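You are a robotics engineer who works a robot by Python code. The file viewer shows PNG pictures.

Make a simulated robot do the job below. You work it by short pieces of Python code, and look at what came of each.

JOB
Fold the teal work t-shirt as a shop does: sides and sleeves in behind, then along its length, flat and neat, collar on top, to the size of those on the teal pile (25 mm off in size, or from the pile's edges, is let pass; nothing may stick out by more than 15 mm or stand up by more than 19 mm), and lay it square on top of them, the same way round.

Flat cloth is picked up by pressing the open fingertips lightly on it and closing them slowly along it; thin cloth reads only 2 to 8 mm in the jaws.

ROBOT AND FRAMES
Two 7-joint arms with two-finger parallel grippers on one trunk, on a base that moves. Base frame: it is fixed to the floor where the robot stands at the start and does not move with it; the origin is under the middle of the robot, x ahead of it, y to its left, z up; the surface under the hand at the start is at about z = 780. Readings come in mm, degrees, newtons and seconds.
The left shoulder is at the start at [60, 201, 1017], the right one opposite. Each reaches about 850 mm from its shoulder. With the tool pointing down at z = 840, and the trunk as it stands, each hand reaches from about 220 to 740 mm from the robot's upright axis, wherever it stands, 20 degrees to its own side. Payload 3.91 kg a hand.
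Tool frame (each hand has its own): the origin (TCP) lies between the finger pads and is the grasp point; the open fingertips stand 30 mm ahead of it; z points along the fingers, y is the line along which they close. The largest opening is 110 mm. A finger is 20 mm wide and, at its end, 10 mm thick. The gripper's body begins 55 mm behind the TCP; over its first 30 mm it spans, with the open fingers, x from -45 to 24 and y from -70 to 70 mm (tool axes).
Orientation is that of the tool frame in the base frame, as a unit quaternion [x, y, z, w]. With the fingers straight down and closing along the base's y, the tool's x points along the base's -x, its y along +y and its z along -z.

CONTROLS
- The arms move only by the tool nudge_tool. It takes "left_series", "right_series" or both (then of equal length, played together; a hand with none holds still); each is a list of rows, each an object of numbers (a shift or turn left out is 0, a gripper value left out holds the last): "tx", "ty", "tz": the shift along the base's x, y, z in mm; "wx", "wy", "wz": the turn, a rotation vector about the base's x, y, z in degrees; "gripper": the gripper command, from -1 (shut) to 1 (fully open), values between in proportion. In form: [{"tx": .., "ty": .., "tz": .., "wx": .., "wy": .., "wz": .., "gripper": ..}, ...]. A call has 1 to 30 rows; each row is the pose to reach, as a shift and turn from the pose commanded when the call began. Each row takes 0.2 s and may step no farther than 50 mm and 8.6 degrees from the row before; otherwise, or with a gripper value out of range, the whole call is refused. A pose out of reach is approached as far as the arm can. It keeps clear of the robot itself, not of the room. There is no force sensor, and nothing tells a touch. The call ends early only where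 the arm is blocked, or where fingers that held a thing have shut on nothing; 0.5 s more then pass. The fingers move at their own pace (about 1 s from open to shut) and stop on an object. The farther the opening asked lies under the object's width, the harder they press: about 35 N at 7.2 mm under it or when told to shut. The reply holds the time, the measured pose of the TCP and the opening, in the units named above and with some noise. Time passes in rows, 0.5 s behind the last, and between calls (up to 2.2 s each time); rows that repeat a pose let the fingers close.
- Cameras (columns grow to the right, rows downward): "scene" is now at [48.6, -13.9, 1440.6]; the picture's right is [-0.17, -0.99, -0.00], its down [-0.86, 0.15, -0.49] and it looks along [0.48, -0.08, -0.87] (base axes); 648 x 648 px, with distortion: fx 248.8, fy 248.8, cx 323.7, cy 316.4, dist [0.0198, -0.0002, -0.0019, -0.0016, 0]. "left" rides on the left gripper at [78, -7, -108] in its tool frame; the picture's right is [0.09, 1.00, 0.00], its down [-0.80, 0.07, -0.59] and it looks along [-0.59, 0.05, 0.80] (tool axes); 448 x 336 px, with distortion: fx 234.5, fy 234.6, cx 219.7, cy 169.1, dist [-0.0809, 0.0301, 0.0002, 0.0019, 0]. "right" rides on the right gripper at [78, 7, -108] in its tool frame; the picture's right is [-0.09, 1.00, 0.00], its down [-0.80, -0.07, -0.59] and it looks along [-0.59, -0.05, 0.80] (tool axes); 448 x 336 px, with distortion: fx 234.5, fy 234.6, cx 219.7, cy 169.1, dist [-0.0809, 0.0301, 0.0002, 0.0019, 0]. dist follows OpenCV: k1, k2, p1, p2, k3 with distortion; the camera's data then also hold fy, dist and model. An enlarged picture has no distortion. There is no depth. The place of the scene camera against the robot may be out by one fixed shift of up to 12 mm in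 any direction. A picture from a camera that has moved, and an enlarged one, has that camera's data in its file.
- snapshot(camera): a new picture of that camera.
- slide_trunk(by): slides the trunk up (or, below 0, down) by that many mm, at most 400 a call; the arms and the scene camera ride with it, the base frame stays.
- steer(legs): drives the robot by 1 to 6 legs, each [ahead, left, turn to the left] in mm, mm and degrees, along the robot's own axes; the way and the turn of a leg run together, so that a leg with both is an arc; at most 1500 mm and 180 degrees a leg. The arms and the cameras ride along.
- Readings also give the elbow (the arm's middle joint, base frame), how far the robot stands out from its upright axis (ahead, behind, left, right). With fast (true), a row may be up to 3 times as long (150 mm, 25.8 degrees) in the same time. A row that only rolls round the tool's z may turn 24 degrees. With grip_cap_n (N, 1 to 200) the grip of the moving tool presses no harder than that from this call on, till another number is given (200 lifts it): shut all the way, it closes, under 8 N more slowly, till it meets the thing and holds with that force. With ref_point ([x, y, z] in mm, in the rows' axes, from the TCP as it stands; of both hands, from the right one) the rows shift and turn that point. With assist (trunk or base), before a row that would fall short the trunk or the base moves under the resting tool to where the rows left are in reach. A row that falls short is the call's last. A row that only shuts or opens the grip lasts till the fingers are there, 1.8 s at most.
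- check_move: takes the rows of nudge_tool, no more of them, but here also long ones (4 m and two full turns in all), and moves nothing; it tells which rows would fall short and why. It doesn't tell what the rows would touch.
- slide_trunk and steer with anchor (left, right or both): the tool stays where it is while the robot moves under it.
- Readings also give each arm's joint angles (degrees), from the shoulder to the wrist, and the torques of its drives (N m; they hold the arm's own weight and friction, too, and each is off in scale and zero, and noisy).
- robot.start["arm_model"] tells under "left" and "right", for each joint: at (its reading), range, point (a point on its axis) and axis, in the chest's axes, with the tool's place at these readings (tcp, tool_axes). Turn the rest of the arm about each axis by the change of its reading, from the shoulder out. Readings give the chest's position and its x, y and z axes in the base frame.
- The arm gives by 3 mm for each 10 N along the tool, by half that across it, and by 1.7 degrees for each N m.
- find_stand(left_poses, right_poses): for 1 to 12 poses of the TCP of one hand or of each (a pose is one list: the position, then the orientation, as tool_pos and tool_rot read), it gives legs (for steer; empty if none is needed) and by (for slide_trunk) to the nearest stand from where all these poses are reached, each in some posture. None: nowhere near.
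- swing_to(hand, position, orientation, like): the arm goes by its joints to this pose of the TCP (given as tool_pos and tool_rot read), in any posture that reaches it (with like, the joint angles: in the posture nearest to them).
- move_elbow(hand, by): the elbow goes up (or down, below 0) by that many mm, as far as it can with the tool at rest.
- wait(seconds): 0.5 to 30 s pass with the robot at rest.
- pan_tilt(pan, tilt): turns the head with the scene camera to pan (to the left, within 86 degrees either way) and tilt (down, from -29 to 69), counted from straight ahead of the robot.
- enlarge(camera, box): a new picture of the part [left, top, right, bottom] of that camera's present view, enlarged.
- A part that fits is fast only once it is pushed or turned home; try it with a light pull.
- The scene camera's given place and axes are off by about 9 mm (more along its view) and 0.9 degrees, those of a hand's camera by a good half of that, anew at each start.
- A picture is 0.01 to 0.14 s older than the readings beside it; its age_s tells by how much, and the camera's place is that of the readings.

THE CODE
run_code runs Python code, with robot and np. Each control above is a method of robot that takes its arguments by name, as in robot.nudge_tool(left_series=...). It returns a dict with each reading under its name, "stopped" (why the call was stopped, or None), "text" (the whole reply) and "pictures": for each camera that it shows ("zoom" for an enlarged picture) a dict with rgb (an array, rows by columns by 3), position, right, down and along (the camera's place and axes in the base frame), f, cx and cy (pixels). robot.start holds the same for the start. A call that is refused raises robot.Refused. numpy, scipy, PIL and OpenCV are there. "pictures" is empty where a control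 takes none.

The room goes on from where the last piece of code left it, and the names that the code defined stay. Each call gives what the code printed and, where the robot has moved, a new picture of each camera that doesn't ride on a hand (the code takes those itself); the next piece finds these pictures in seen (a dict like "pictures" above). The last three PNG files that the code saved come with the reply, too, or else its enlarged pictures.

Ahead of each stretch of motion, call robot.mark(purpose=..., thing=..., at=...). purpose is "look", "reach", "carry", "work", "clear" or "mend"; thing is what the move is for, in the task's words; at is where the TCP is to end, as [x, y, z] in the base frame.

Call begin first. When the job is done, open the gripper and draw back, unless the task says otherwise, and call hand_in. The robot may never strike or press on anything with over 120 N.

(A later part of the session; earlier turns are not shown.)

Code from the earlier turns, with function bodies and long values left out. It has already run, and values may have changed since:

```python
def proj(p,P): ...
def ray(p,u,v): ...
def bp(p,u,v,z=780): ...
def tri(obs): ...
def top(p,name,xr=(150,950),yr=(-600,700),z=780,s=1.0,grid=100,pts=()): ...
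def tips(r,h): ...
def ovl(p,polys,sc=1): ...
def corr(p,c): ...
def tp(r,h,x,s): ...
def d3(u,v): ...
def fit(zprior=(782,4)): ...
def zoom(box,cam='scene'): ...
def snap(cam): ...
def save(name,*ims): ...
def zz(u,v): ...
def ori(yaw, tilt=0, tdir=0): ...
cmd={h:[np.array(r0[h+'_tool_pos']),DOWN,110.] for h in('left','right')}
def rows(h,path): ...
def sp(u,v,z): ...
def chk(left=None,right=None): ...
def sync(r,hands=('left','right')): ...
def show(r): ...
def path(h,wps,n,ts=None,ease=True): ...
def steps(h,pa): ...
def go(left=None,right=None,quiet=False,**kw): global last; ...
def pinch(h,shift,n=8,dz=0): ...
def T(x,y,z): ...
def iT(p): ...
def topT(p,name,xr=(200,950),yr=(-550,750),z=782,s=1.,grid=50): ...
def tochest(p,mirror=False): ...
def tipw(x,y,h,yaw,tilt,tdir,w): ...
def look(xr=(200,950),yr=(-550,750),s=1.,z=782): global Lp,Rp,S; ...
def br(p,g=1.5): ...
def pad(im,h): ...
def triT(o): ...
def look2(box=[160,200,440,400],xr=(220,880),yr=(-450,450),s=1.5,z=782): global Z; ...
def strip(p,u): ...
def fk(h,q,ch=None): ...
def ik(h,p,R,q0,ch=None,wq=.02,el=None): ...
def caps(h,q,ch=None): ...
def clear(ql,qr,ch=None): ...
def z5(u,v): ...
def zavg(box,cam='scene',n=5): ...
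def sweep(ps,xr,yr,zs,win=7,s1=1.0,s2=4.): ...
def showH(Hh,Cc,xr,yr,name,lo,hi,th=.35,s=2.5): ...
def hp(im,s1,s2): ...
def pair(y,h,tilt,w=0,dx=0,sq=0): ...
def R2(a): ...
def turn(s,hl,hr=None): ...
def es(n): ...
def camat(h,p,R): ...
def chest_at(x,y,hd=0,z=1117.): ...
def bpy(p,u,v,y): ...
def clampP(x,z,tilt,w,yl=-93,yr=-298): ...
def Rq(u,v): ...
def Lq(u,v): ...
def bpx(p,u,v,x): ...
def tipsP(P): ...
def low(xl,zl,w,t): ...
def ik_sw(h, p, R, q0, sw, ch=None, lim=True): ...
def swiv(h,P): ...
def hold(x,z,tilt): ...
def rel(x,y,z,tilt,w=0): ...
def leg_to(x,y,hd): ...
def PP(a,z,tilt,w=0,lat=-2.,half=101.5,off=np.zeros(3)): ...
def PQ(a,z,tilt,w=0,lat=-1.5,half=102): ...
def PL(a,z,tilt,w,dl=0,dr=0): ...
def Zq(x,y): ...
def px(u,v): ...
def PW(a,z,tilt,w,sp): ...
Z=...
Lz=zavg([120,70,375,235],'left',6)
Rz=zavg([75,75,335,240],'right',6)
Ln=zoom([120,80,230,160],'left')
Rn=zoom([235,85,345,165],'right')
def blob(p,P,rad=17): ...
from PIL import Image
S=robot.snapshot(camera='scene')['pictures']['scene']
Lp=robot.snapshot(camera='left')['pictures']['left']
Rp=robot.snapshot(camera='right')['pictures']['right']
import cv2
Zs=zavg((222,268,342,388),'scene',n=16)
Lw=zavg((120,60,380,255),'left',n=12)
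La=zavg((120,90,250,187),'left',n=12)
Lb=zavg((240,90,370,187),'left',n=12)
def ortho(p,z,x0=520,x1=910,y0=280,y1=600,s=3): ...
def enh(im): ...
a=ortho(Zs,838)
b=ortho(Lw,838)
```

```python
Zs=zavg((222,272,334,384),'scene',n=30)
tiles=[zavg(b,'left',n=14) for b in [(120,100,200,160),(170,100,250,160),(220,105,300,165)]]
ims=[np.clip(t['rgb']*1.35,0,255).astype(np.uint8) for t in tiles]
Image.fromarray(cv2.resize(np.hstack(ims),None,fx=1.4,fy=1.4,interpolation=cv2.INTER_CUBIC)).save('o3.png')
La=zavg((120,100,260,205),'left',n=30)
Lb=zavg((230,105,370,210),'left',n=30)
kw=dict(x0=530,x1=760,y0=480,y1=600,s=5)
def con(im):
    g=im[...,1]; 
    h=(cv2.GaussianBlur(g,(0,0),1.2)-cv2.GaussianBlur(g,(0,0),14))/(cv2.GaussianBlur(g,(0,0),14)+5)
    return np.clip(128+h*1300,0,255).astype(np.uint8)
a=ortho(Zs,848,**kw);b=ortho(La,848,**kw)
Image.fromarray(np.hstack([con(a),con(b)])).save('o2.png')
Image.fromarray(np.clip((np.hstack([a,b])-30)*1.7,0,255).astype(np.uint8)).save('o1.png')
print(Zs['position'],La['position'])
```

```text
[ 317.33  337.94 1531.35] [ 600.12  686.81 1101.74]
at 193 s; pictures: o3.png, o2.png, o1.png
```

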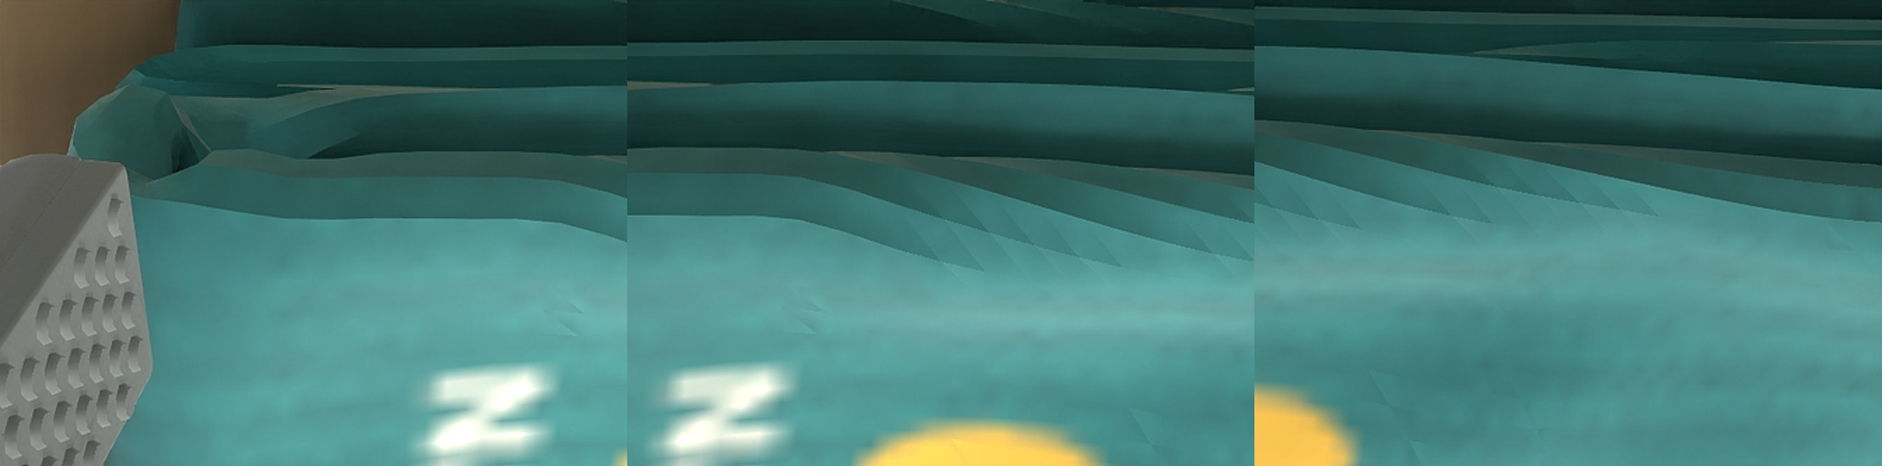

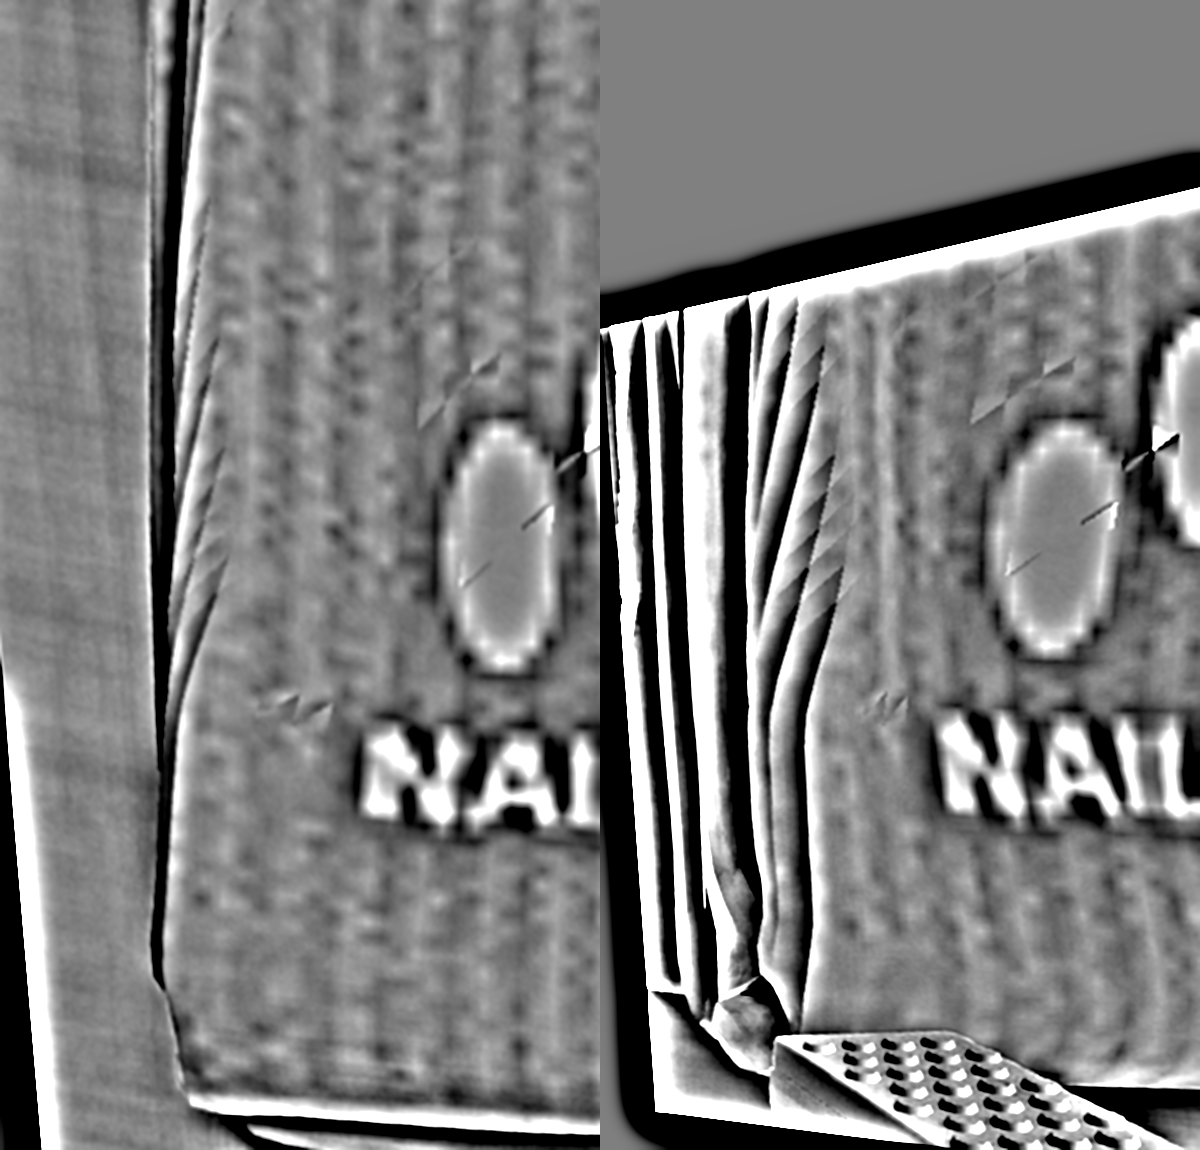

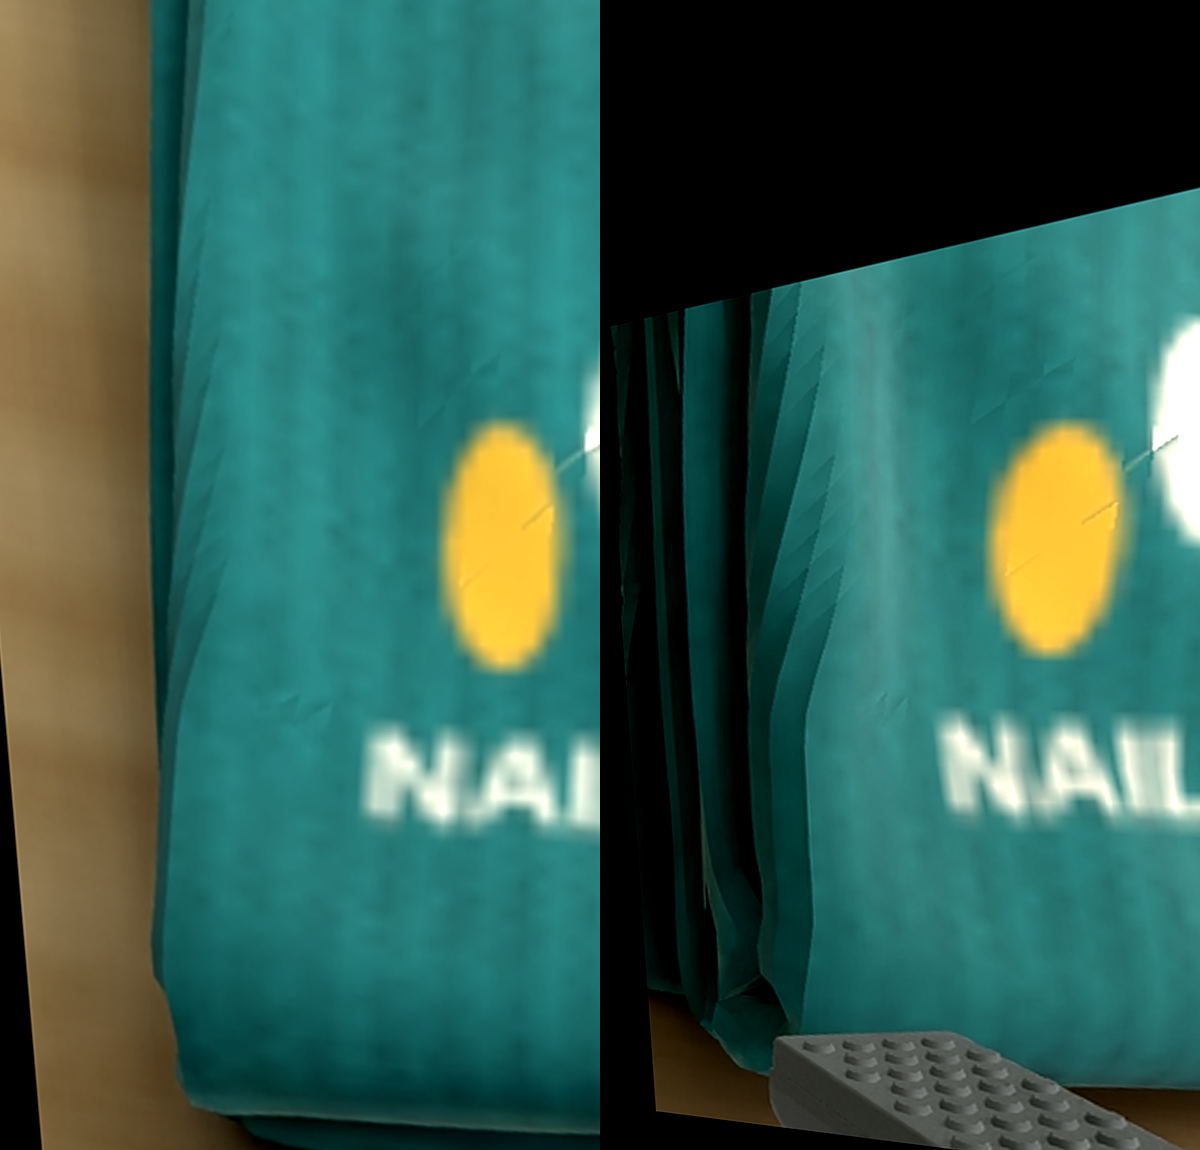

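```python
def o2w(u,v,z,x1=760,y1=600,s=5): return np.array([x1-v/s,y1-u/s,z])
def tr2(ua,va,ub,vb,z=848,pa=None,pb=None):
    pa=pa or Zs; pb=pb or La
    A=proj(pa,o2w(ua,va,z));B=proj(pb,o2w(ub,vb,z))
    return tri([(pa,*A),(pb,*B)])
for m in [(218,340,225,345),(222,452,234,457),(218,595,237,600),(330,705,306,700),(260,705,264,705),(185,720,206,722),(165,930,213,935),(523,528,483,522),(420,425,373,421),(370,815,348,812)]:
    X,r=tr2(*m);print(np.round(X,1),r)
Zc=zavg((226,340,286,386),'scene',n=20)
Lc=zavg((120,100,180,145),'left',n=20)
Rc=zavg((285,100,345,145),'right',n=20)
Zd=zavg((284,340,344,386),'scene',n=20)
def up(p,k): return cv2.resize(np.clip((p['rgb']-10)*1.8,0,255).astype(np.uint8),None,fx=k,fy=k,interpolation=cv2.INTER_CUBIC)
Image.fromarray(np.hstack([up(Zc,1.4),up(Zd,1.4)])).save('o1.png')
Image.fromarray(np.hstack([up(Lc,2),up(Rc,2)])).save('o2.png')
print(Zc['rgb'].shape,Lc['rgb'].shape)
```

```text
[690.7 555.8 849.9] [array([-0.1,  0.5]), array([0.7, 0.4])]
[667.9 554.7 851. ] [array([-0.1,  0.2]), array([0.3, 0.2])]
[639.2 555.  852.3] [array([ 0.1, -0.4]), array([-0.4, -0.2])]
[620.8 535.6 842.9] [array([-0.3,  0.8]), array([1. , 0.6])]
[618.8 547.7 848.8] [array([ 0.1, -0.3]), array([-0.3, -0.2])]
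[614.8 561.3 852.4] [array([ 0.5, -1.3]), array([-1.5, -0.9])]
[572.4 563.1 857.1] [array([ 2. , -3.7]), array([-4.8, -2.9])]
[657.8 497.3 840. ] [array([-0.2,  0.9]), array([1. , 0.5])]
[679.5 518.7 838. ] [array([-0.2,  1.2]), array([1.4, 0.7])]
[598.1 527.4 843.7] [array([-0.5,  1.2]), array([1.4, 0.8])]
(648, 648, 3) (333, 448, 3)
at 193 s; pictures: o1.png, o2.png
```

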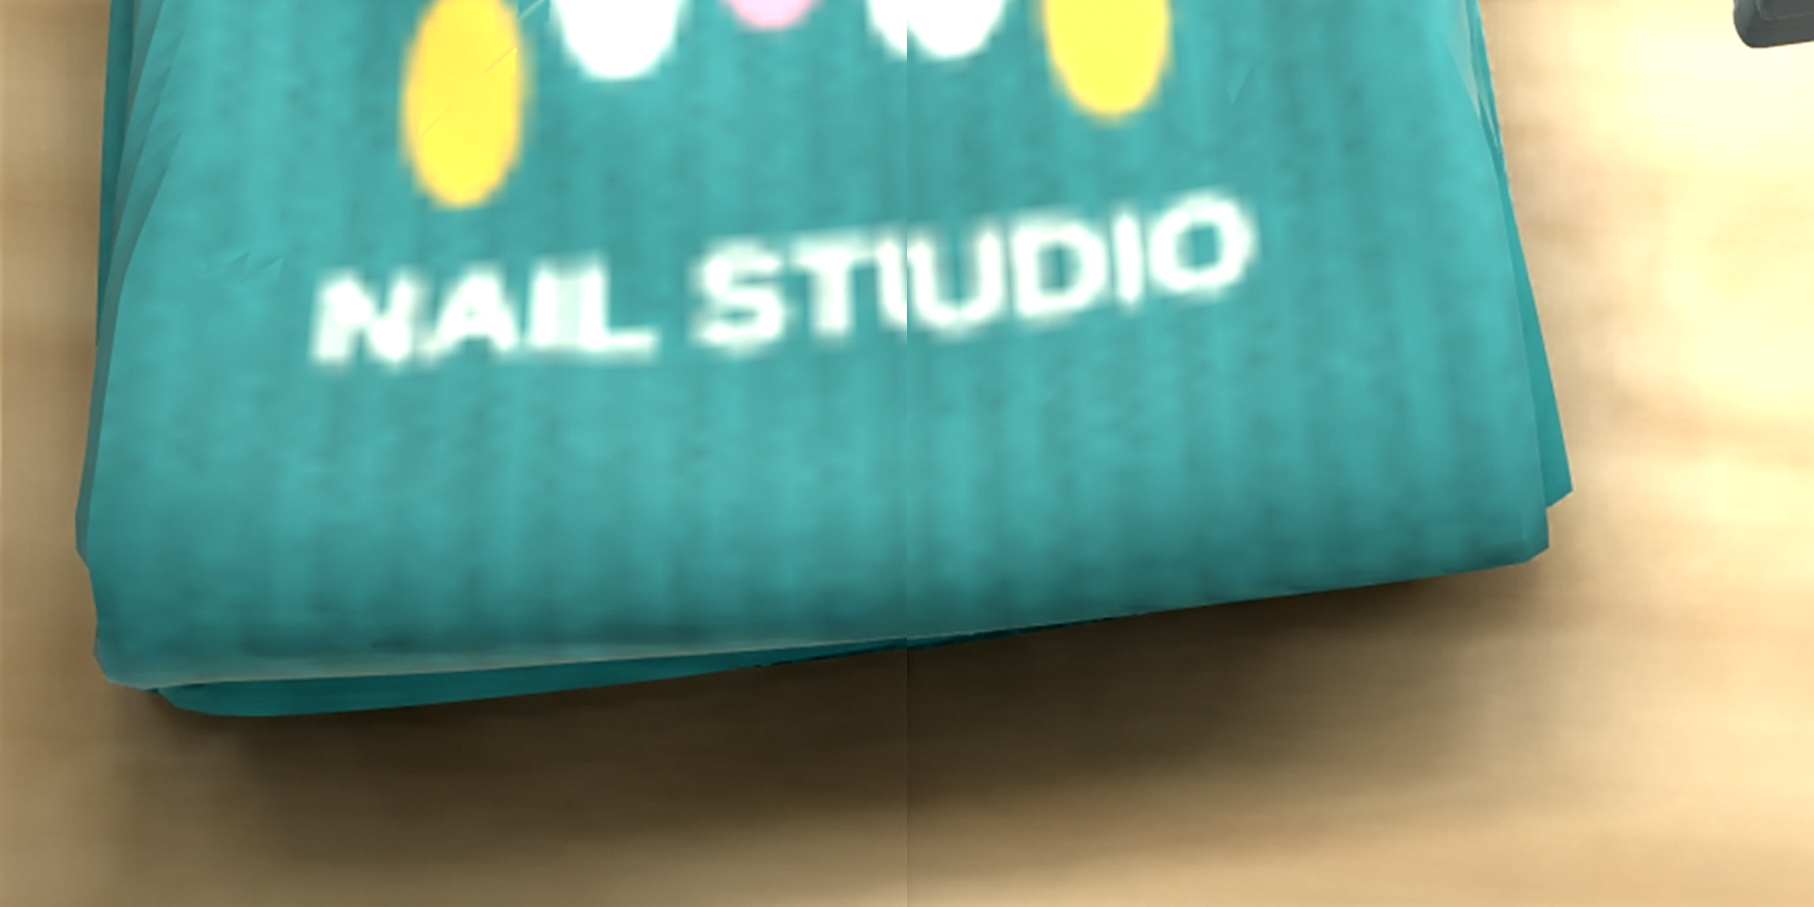

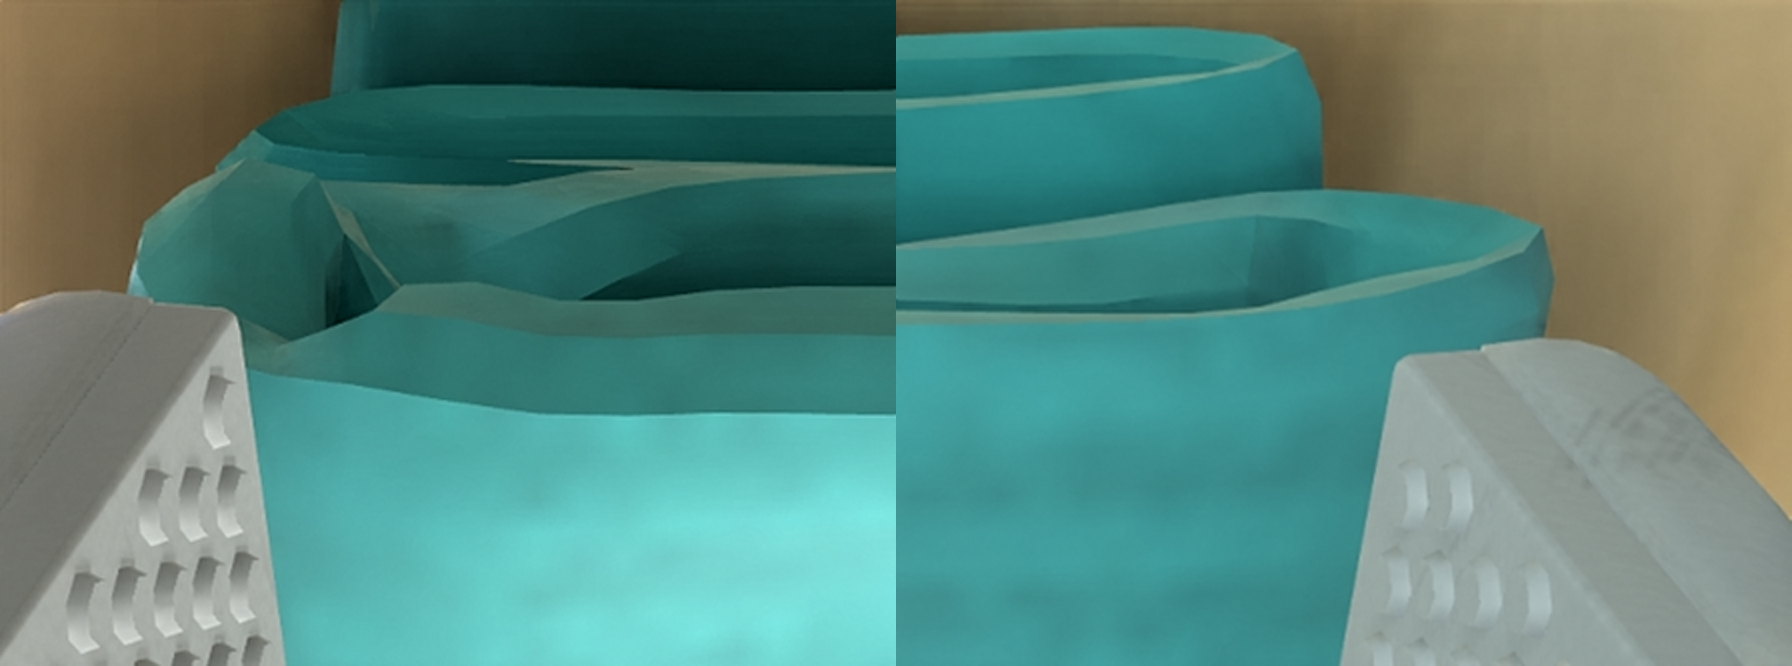

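```python
def sweep(pa,pb,x0,x1,y0,y1,zs=np.arange(818,870,1.0),s=2,win=9):
    C=[]
    def hp(im):
        g=np.log(im[...,1]+8)
        h=cv2.GaussianBlur(g,(0,0),0.9*s)-cv2.GaussianBlur(g,(0,0),2.6*s)
        return np.tanh(h/0.02)
    for z in zs:
        a=hp(ortho(pa,z,x0,x1,y0,y1,s));b=hp(ortho(pb,z,x0,x1,y0,y1,s))
        G=lambda m:cv2.GaussianBlur(m,(0,0),win*s*0.7)
        C.append(G(a*b)/np.sqrt(G(a*a)*G(b*b)+1e-9))
    C=np.array(C);return zs[C.argmax(0)],C.max(0)
def table(H,Q,x1,y1,xs,ys,s=2,th=0.35):
    print('     '+' '.join('%4d'%y for y in ys))
    for x in xs:
        print('%4d '%x+' '.join(('%4d'%H[int((x1-x)*s),int((y1-y)*s)]) if Q[int((x1-x)*s),int((y1-y)*s)]>th else '   .' for y in ys))
Lw=zavg((120,100,370,240),'left',n=30)
Rw=zavg((75,100,335,240),'right',n=30)
HL,QL=sweep(Zs,Lw,530,880,290,590)
HR,QR=sweep(Zs,Rw,530,880,290,590)
xs=list(range(850,600,-30))+[595,580,570,560,550]
table(HL,QL,880,590,xs,list(range(565,500,-10))+list(range(490,380,-20)))
table(HR,QR,880,590,xs,list(range(490,340,-20))+list(range(340,300,-10)))
H2,Q2=sweep(Zs,La,530,880,290,590)
table(H2,Q2,880,590,[690,660,630,610,595,580,570,560,550],list(range(565,500,-10))+list(range(490,380,-20)))
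```

```text
565  555  545  535  525  515  505  490  470  450  430  410  390
 850    .    .    .    .    .    .    .    .    .    .    .    .    .
 820    .    .    .    .    .    .    .    .    .    .  830  845    .
 790  837  837    .    .    .    .    .    .    .    .  845  845  847
 760  838  839    .  839  838  837  823  840  829  826  835  836  855
 730  840  849  866  865  865  865  853  827  839  858  868  849  840
 700  842    .  855  867  840  855  843  841  837  835  834  836  837
 670  841  850  854  840  838  838  840  841  837  835  834  837  845
 640  842  852    .  869  837  836  836  838  839  836  834  836  842
 610    .    .  845  843  842  840  839  837  836  836  834  834    .
 595    .    .    .  845  843  842  842  840  837  835  834  834    .
 580    .    .  855  852  849  847  846  845  818  837  835  835  823
 570    .    .    .    .    .    .    .    .  844    .  826  845  834
 560    .    .    .    .    .    .    .    .    .  844  829  843  833
 550    .    .    .    .    .    .    .    .    .  844  863  842  819
      490  470  450  430  410  390  370  350  340  330  320  310
 850  858    .    .    .    .    .    .    .    .    .    .    .
 820  833    .    .    .    .    .    .  850    .    .    .    .
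 790  831  834  838    .    .    .    .    .  822  821  839  838
 760  836  836  833  832  847  849  832  833  820  840  842  841
 730  838  835  832  832  834  836  835  853  869  842  844  838
 700  837  835  831  832  835  837  838  838  855  843  846  837
 670  838  833  833  832  833  836  837  836  824  826  848  839
 640  835  837  835  833  835  838  834  853  826  826  850  839
 610  838  834  835  833  834  834  835  838  825  845  848  843
 595    .  836  835  833  834  835  836  839  843  845  847  844
 580  825  840  836  835  835  837  840  843  845  846    .    .
 570  824  851  841  838  838  856    .    .    .    .    .    .
 560    .  830  844  841  841  842    .    .    .    .    .    .
 550    .  847  844  824  841  825    .    .    .    .    .    .
      565  555  545  535  525  515  505  490  470  450  430  410  390
 690    .    .    .    .    .    .    .    .    .    .    .    .    .
 660    .    .    .    .  837  837  838  840    .    .    .    .    .
 630  852  853    .  842  839  837  837  837    .    .    .    .    .
 610    .    .  845  843  842  840  839  837    .    .    .    .    .
 595    .    .    .  845  843  842  842  840    .    .    .    .    .
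 580    .    .  855  852  849  848  847  846    .    .    .    .    .
 570    .    .    .    .    .    .    .  820    .    .    .    .    .
 560    .    .    .    .    .    .    .    .    .    .    .    .    .
 550    .    .    .    .    .    .    .    .    .    .    .    .    .
at 193 s; pictures: 696_zoom.png, 697_zoom.png, 698_zoom.png
```

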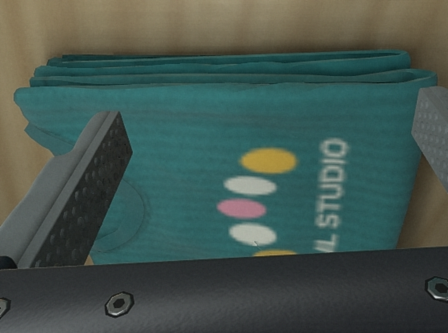

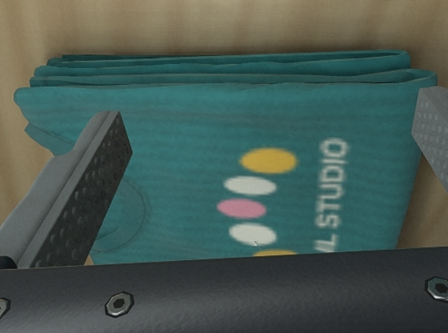

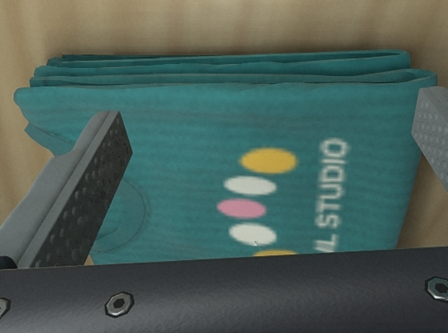

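```python
Rcur=cmd['left'][1]
yaws=np.arange(-180,180,1.0)
yaw=yaws[np.argmin([(ori(y)*Rcur.inv()).magnitude() for y in yaws])]
Rv=ori(yaw); print(yaw,Rv.apply([0,1,0]),Rv.apply([0,0,1]),cmd['left'][0],cmd['left'][2])
def PL(x,y,ztip,w): return (np.array([x,y,ztip+30.]),Rv,w)
pa=path('left',[PL(598,556,900,46),PL(597,553,862,44),PL(597,553,824,44)],13,ts=[0.45,0.65,1.0])
pa=pa+[pa[-1]]*2
chk(left=pa)
print(rows('left',pa)[::3])
```

```text
-88.0 [1.   0.03 0.  ] [ 0.  0. -1.] [ 624.65  612.89 1004.71] 110.0
every row is in reach
[{'tx': -4.957202816298036, 'ty': -10.423279416962828, 'tz': -8.027071541729356, 'wx': -0.03281502264162713, 'wy': 0.9396992998502524, 'wz': 0.0, 'gripper': 0.8632331508071154}, {'tx': -21.167901457552148, 'ty': -44.63441070530814, 'tz': -44.11908258894846, 'wx': -0.17057034144184877, 'wy': 4.884495500082205, 'wz': -6.3506105758642476e-15, 'gripper': 0.28909486305935994}, {'tx': -27.33427710366027, 'ty': -58.9324950509432, 'tz': -93.83561113643896, 'wx': -0.27919597362000753, 'wy': 7.995126616152766, 'wz': 0.0, 'gripper': -0.18111060537096046}, {'tx': -27.647663146410878, 'ty': -59.88833270973532, 'tz': -133.40196690486619, 'wx': -0.27919597362000753, 'wy': 7.995126616152766, 'wz': 0.0, 'gripper': -0.19999999999999996}, {'tx': -27.647663146410878, 'ty': -59.88833270973532, 'tz': -150.70804206224716, 'wx': -0.27919597362000753, 'wy': 7.995126616152766, 'wz': 0.0, 'gripper': -0.19999999999999996}]
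at 193 s; pictures: scene
```

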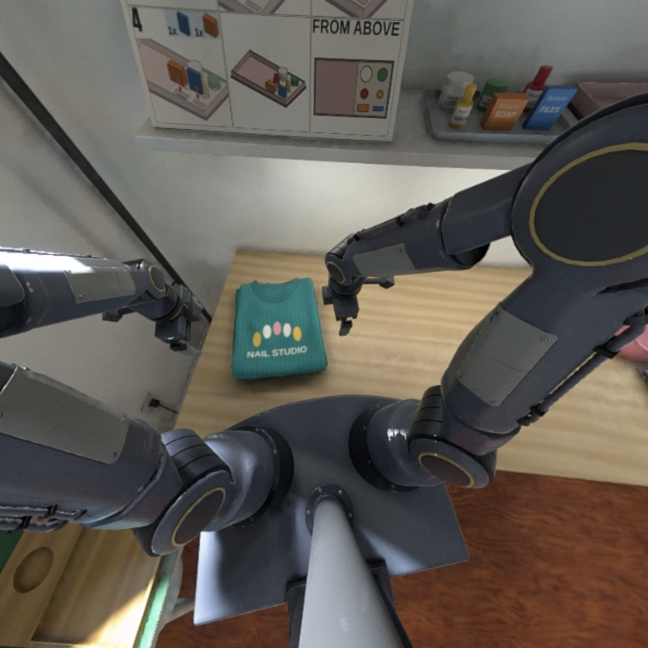

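```python
robot.mark(purpose='work',thing='raised corner of the folded teal t-shirt',at=[597,553,854])
tq0=None
r=go(left=pa)
print({k:np.round(v,1) for k,v in r.items() if 'left' in k and ('torq' in k or 'pos' in k or 'open' in k or 'grip' in k)})
Lp=snap('left');Zp=zavg((212,268,342,398),'scene',n=3)
Image.fromarray(Lp['rgb']).resize((1120,840),Image.LANCZOS).save('o1.png')
Image.fromarray(np.clip(Zp['rgb']*1.2,0,255).astype(np.uint8)).resize((972,972),Image.LANCZOS).save('o2.png')
```

```text
t 195.6 stopped None base [257.9, 337.4, 2.2] chest [261.6, 337.6, 1117.9]
left [598.0, 553.5, 857.7] err [1.  0.5 3.7] w 43.0 q [-22.4, 46.3, -30.5, 127.0, 7.5, 11.2, -97.6] tq [-3.25, -8.65, -0.31, -0.82, 0.06, -0.08, 0.0] el [538.0, 543.0, 1369.0]
right [638.0, 259.2, 1004.7] err [ 1.    0.1  -0.01] w 109.8 q [-46.4, 26.7, -25.7, 121.7, -17.7, 35.6, -53.5] tq [-4.21, -4.56, 0.59, -3.67, -0.01, -0.05, -0.03] el [433.0, 143.0, 1439.0]
{'left_tool_pos': array([598. , 553.5, 857.7]), 'left_gripper_width': np.float64(43.0), 'left_joint torques': array([-3.2, -8.6, -0.3, -0.8,  0.1, -0.1,  0. ])}
at 196 s; pictures: scene, o1.png, o2.png
```

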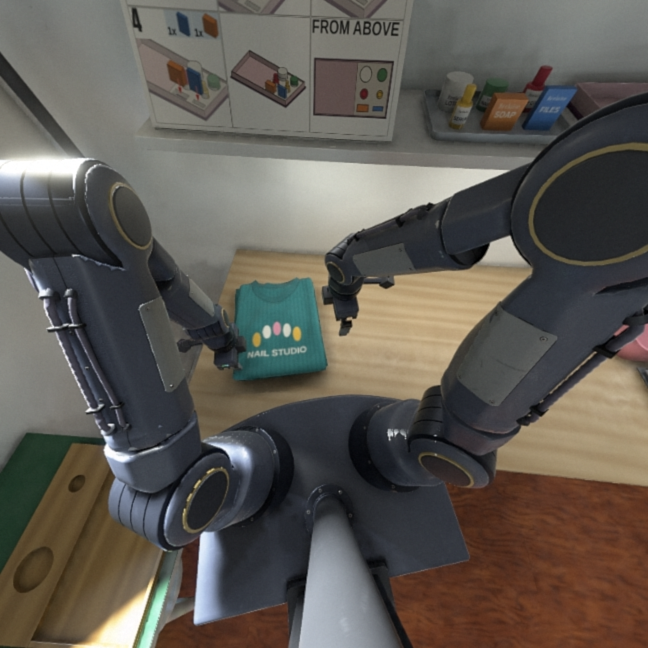

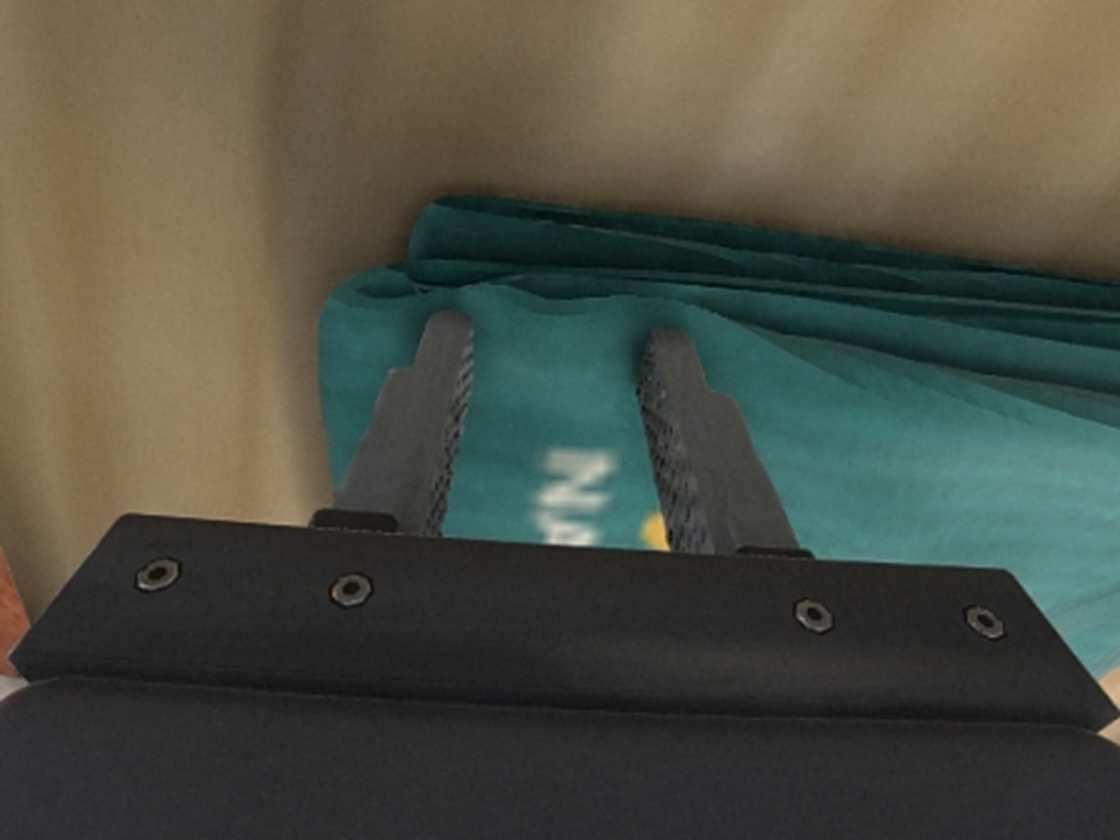

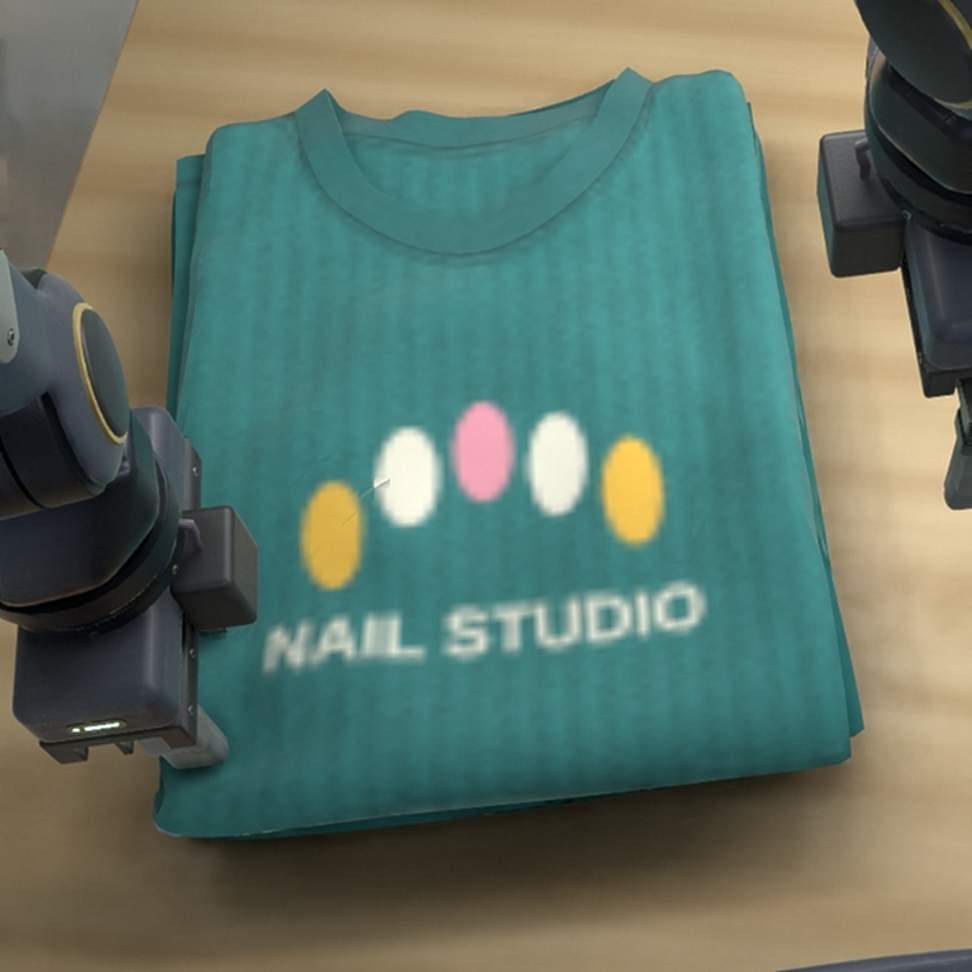

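```python
robot.mark(purpose='clear',thing='folded teal t-shirt',at=[604,610,990])
pa=path('left',[PL(597,553,872,44),PL(604,610,960,110)],9,ts=[0.4,1.0])
r=go(left=pa)
Zs2=zavg((222,272,334,384),'scene',n=24)
Lw2=zavg((120,90,380,250),'left',n=16)
La2=zavg((135,90,285,202),'left',n=24)
kw=dict(x0=530,x1=760,y0=480,y1=600,s=5)
a=ortho(Zs2,848,**kw);b=ortho(La2,848,**kw)
Image.fromarray(np.hstack([con(a),con(b)])).save('o2.png')
Image.fromarray(np.clip((np.hstack([a,b])-30)*1.7,0,255).astype(np.uint8)).save('o1.png')
Image.fromarray(up(Lw2,3)).save('o3.png')
H2,Q2=sweep(Zs2,La2,530,880,290,590)
table(H2,Q2,880,590,[690,660,630,610,595,580,570,560,550],list(range(565,500,-10))+list(range(490,380,-20)))
```

```text
t 198.0 stopped None base [258.0, 337.4, 2.2] chest [262.0, 338.0, 1117.5]
left [604.9, 610.7, 990.5] err [0.9 0.7 0.5] w 109.6 q [-38.2, 22.0, -51.0, 123.2, -4.5, 39.0, -97.1] tq [-2.84, -5.3, 0.35, -3.54, 0.03, -0.09, 0.05] el [410.0, 579.0, 1439.0]
right [638.3, 259.4, 1004.9] err [1.3  0.3  0.19] w 109.8 q [-46.4, 26.6, -25.7, 121.7, -17.7, 35.7, -53.5] tq [-4.74, -5.0, 0.6, -3.46, -0.09, -0.1, 0.01] el [433.0, 143.0, 1439.0]
      565  555  545  535  525  515  505  490  470  450  430  410  390
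 690    .    .    .    .    .    .    .    .    .    .    .    .    .
 660    .    .    .    .    .    .    .    .    .    .    .    .    .
 630  825  846  853  838  837  836    .    .    .    .    .    .    .
 610    .    .  842  840  840  839    .    .    .    .    .    .    .
 595    .    .  845  843  843  842    .    .    .    .    .    .    .
 580    .    .  844  844  845  845  845    .    .    .    .    .    .
 570    .    .  844  844  846  847  846    .    .    .    .    .    .
 560    .    .    .  845  847  848  848    .    .    .    .    .    .
 550    .    .    .  830  847  847  848    .    .    .    .    .    .
at 198 s; pictures: scene, o2.png, o1.png, o3.png
```

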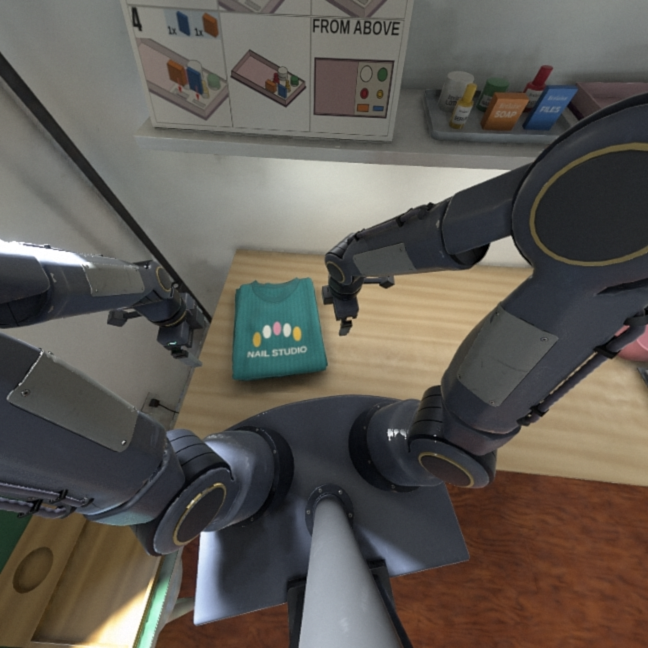

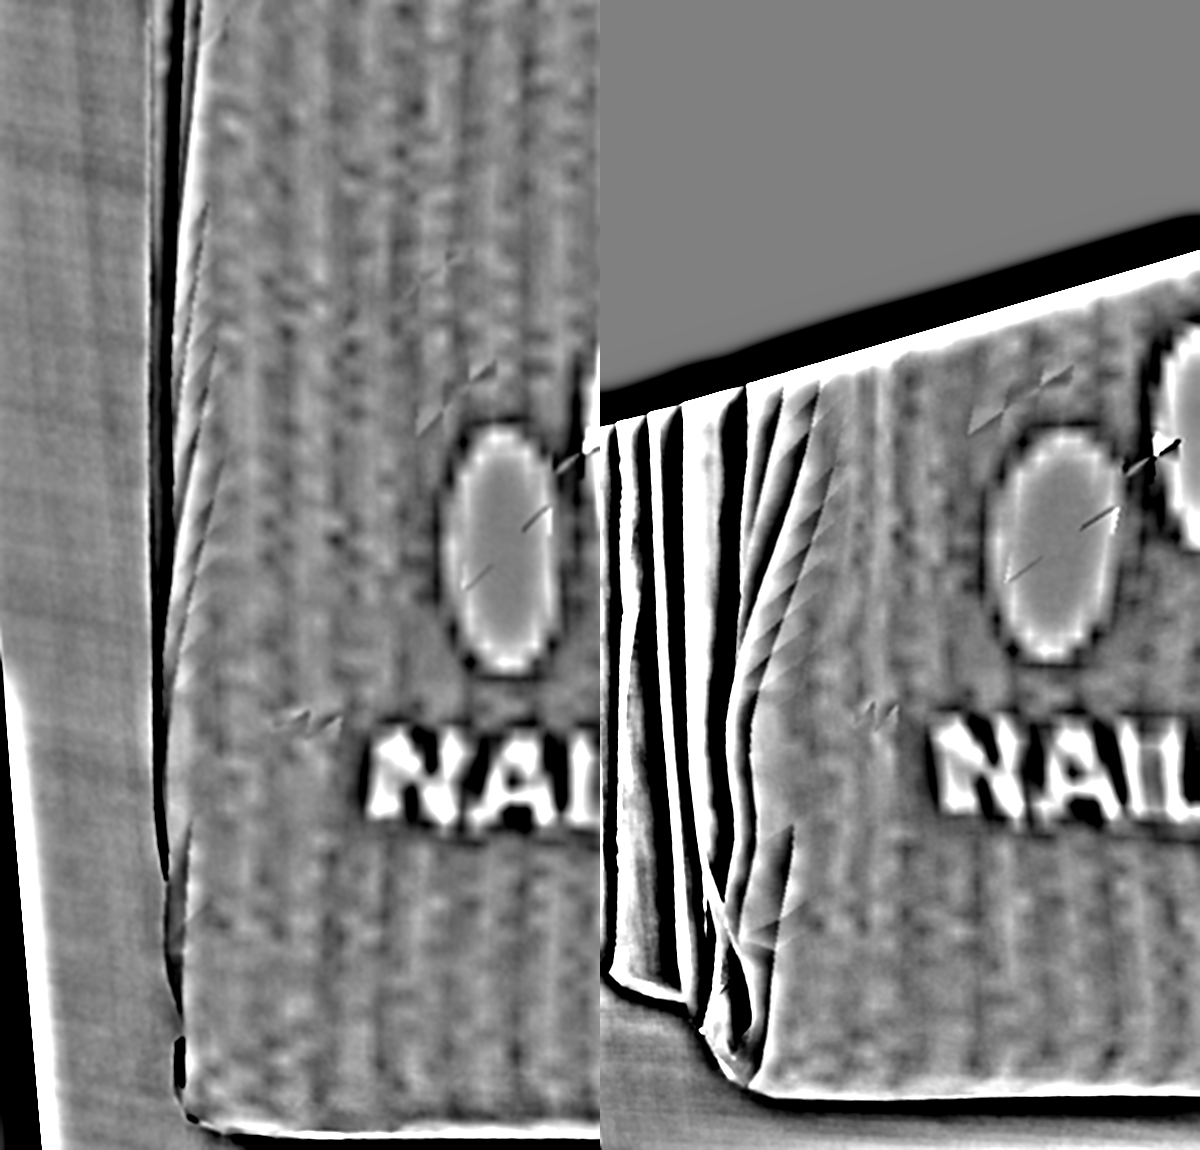

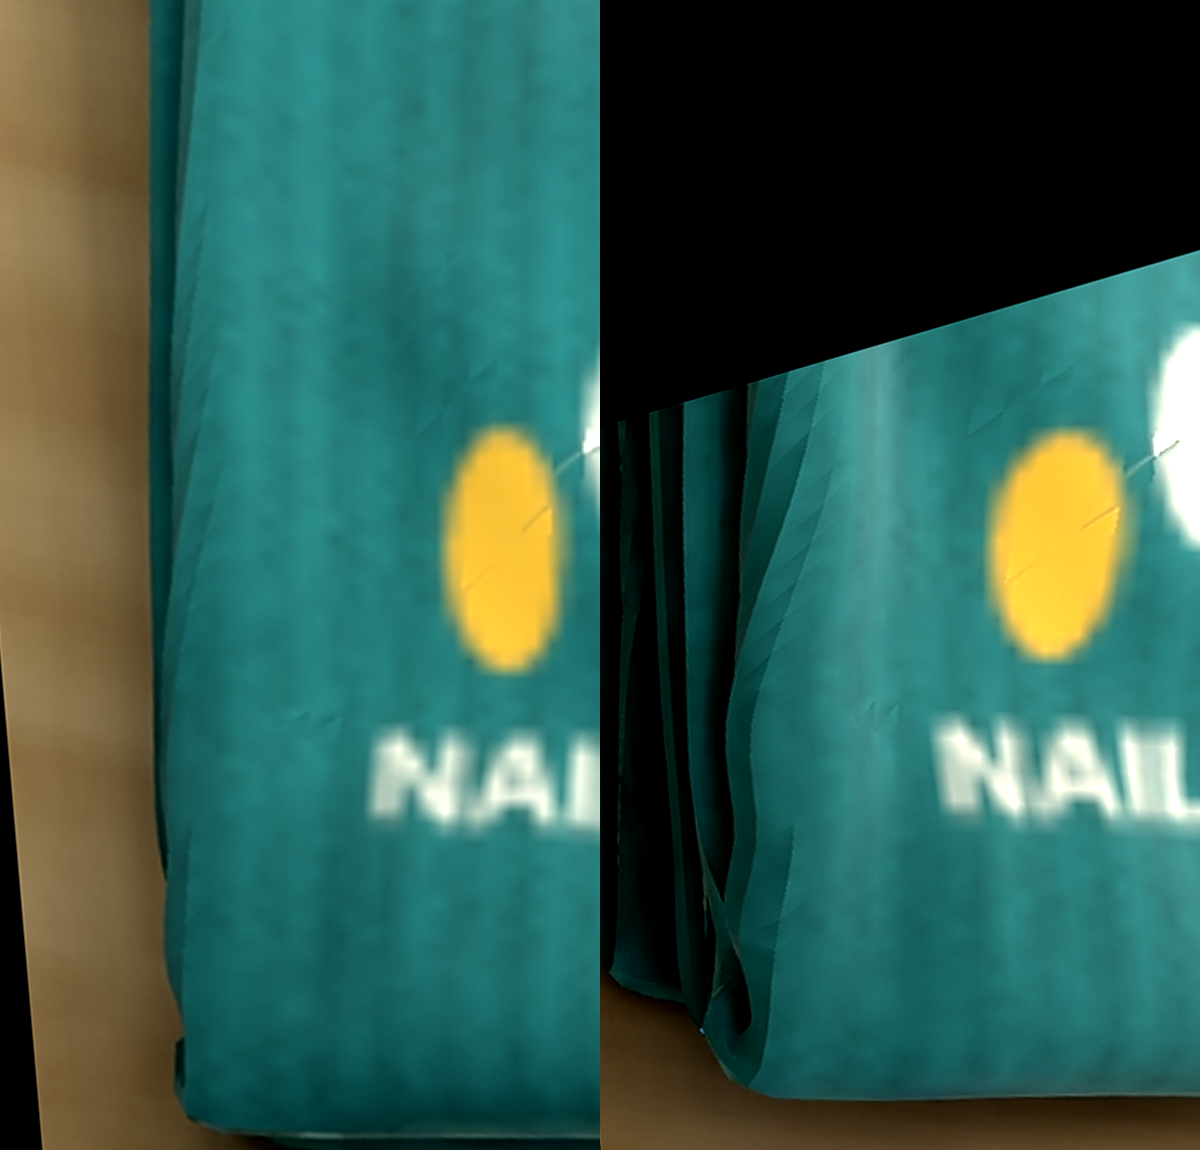

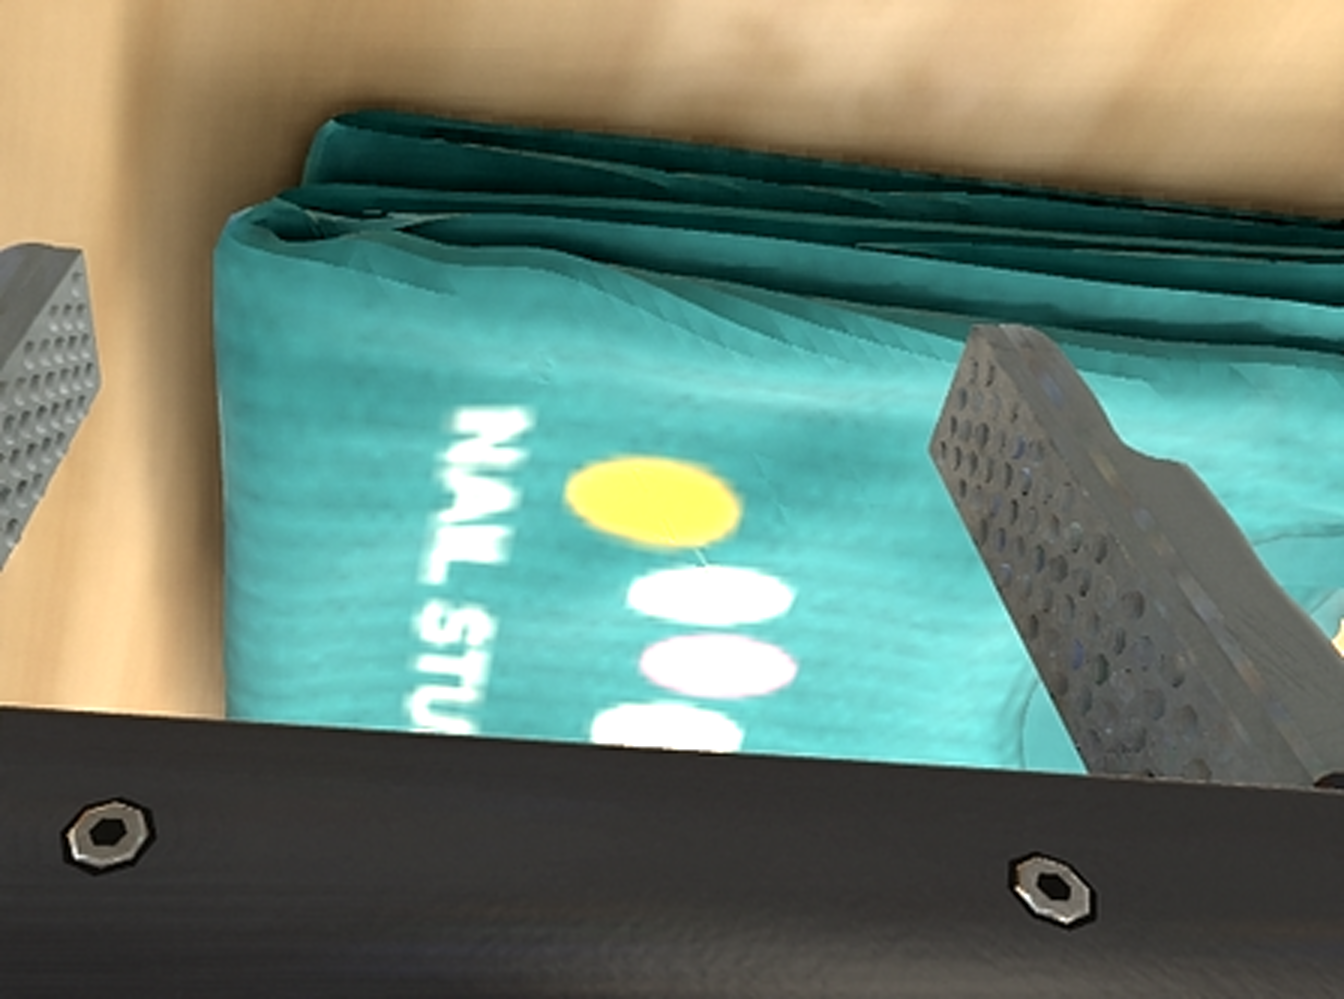

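```python
for m in [(189,825,193,827),(186,1105,152,1085),(214,348,222,355),(207,205,0,0)][:3]:
    X,r_=tr2(*m,pa=Zs2,pb=La2);print(np.round(X,1),r_)
Lw3=zavg((140,100,400,250),'left',n=24)
Rw3=zavg((75,100,335,240),'right',n=24)
zs=np.arange(826,862,1.0)
HL,QL=sweep(Zs2,Lw3,530,880,290,590,zs=zs)
HR,QR=sweep(Zs2,Rw3,530,880,290,590,zs=zs)
xs=list(range(850,600,-30))+[595,580,570,560,550]
table(HL,QL,880,590,xs,list(range(565,500,-10))+list(range(490,380,-20)),th=0.45)
table(HR,QR,880,590,xs,list(range(490,340,-20))+list(range(340,300,-10)),th=0.45)
o=ortho(Zs2,838)
Image.fromarray(np.clip(o*1.25,0,255).astype(np.uint8)).save('o1.png')
Image.fromarray(up(Lw3,2.5)).save('o2.png');Image.fromarray(up(Rw3,2.5)).save('o3.png')
```

```text
[594.6 561.9 848.9] [array([0. , 0.1]), array([-0., -0.])]
[541.5 565.6 839.8] [array([-0.2,  0.4]), array([0.5, 0.3])]
[688.7 556.5 850.1] [array([-0.,  1.]), array([1.1, 0.5])]
      565  555  545  535  525  515  505  490  470  450  430  410  390
 850    .    .    .    .    .    .    .    .    .    .    .    .    .
 820    .    .    .    .    .    .    .    .    .    .    .    .    .
 790    .    .    .    .  828    .    .    .    .    .    .    .    .
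 760  839  840  859    .    .    .    .    .    .    .  848  839  830
 730  840    .    .    .    .    .    .  829  828  858  860  840  830
 700  842    .    .  840  840  855  855  842    .  836  835    .  832
 670  841  850  853  839  838  838  840  841  838  835  835  833  831
 640  826    .  853  838  836  835  836  838  839  836  834    .    .
 610  845  845    .  840  840  839  839  838  837  836  834  835    .
 595    .  847  845  842  842  842  841  840  837  836  834    .    .
 580    .    .  844  843  845  845  845  844  842  838  836  843  833
 570    .    .  844  844  846  846  846  846  844    .  828  844  833
 560    .    .  845  845  847  847  848  847  845  844  830  844  833
 550    .    .  844  830  846  847  847  847  846  845  843  844    .
      490  470  450  430  410  390  370  350  340  330  320  310
 850    .    .    .    .    .    .    .    .    .    .    .    .
 820  834    .    .    .    .    .    .  851  852    .    .    .
 790  831    .    .    .    .    .    .    .    .    .  839  838
 760  836  837  834  848  848  850  832  833    .    .  842  842
 730  838  836  832  832  834  836  836  853  853  843  844  839
 700  837  835  832  832  835  837  838  838  855  843  847  838
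 670  839  833  833  832  834  836  837  836  855  826  849  839
 640  835  837  835  833  835  838  834    .  826  826  850  839
 610  839  835  835  833  834  835  835  838  826  845  848  843
 595    .  837  835  833  834  835  837  839  843  845  847  844
 580  826  839  837  836  836  838  840  843  845  846  847  845
 570    .    .  840  839  839  857  842    .    .    .    .    .
 560    .    .  844  842  842  843    .    .    .    .    .    .
 550    .    .  844  843  842  826    .    .    .    .    .    .
at 198 s; pictures: o1.png, o2.png, o3.png
```

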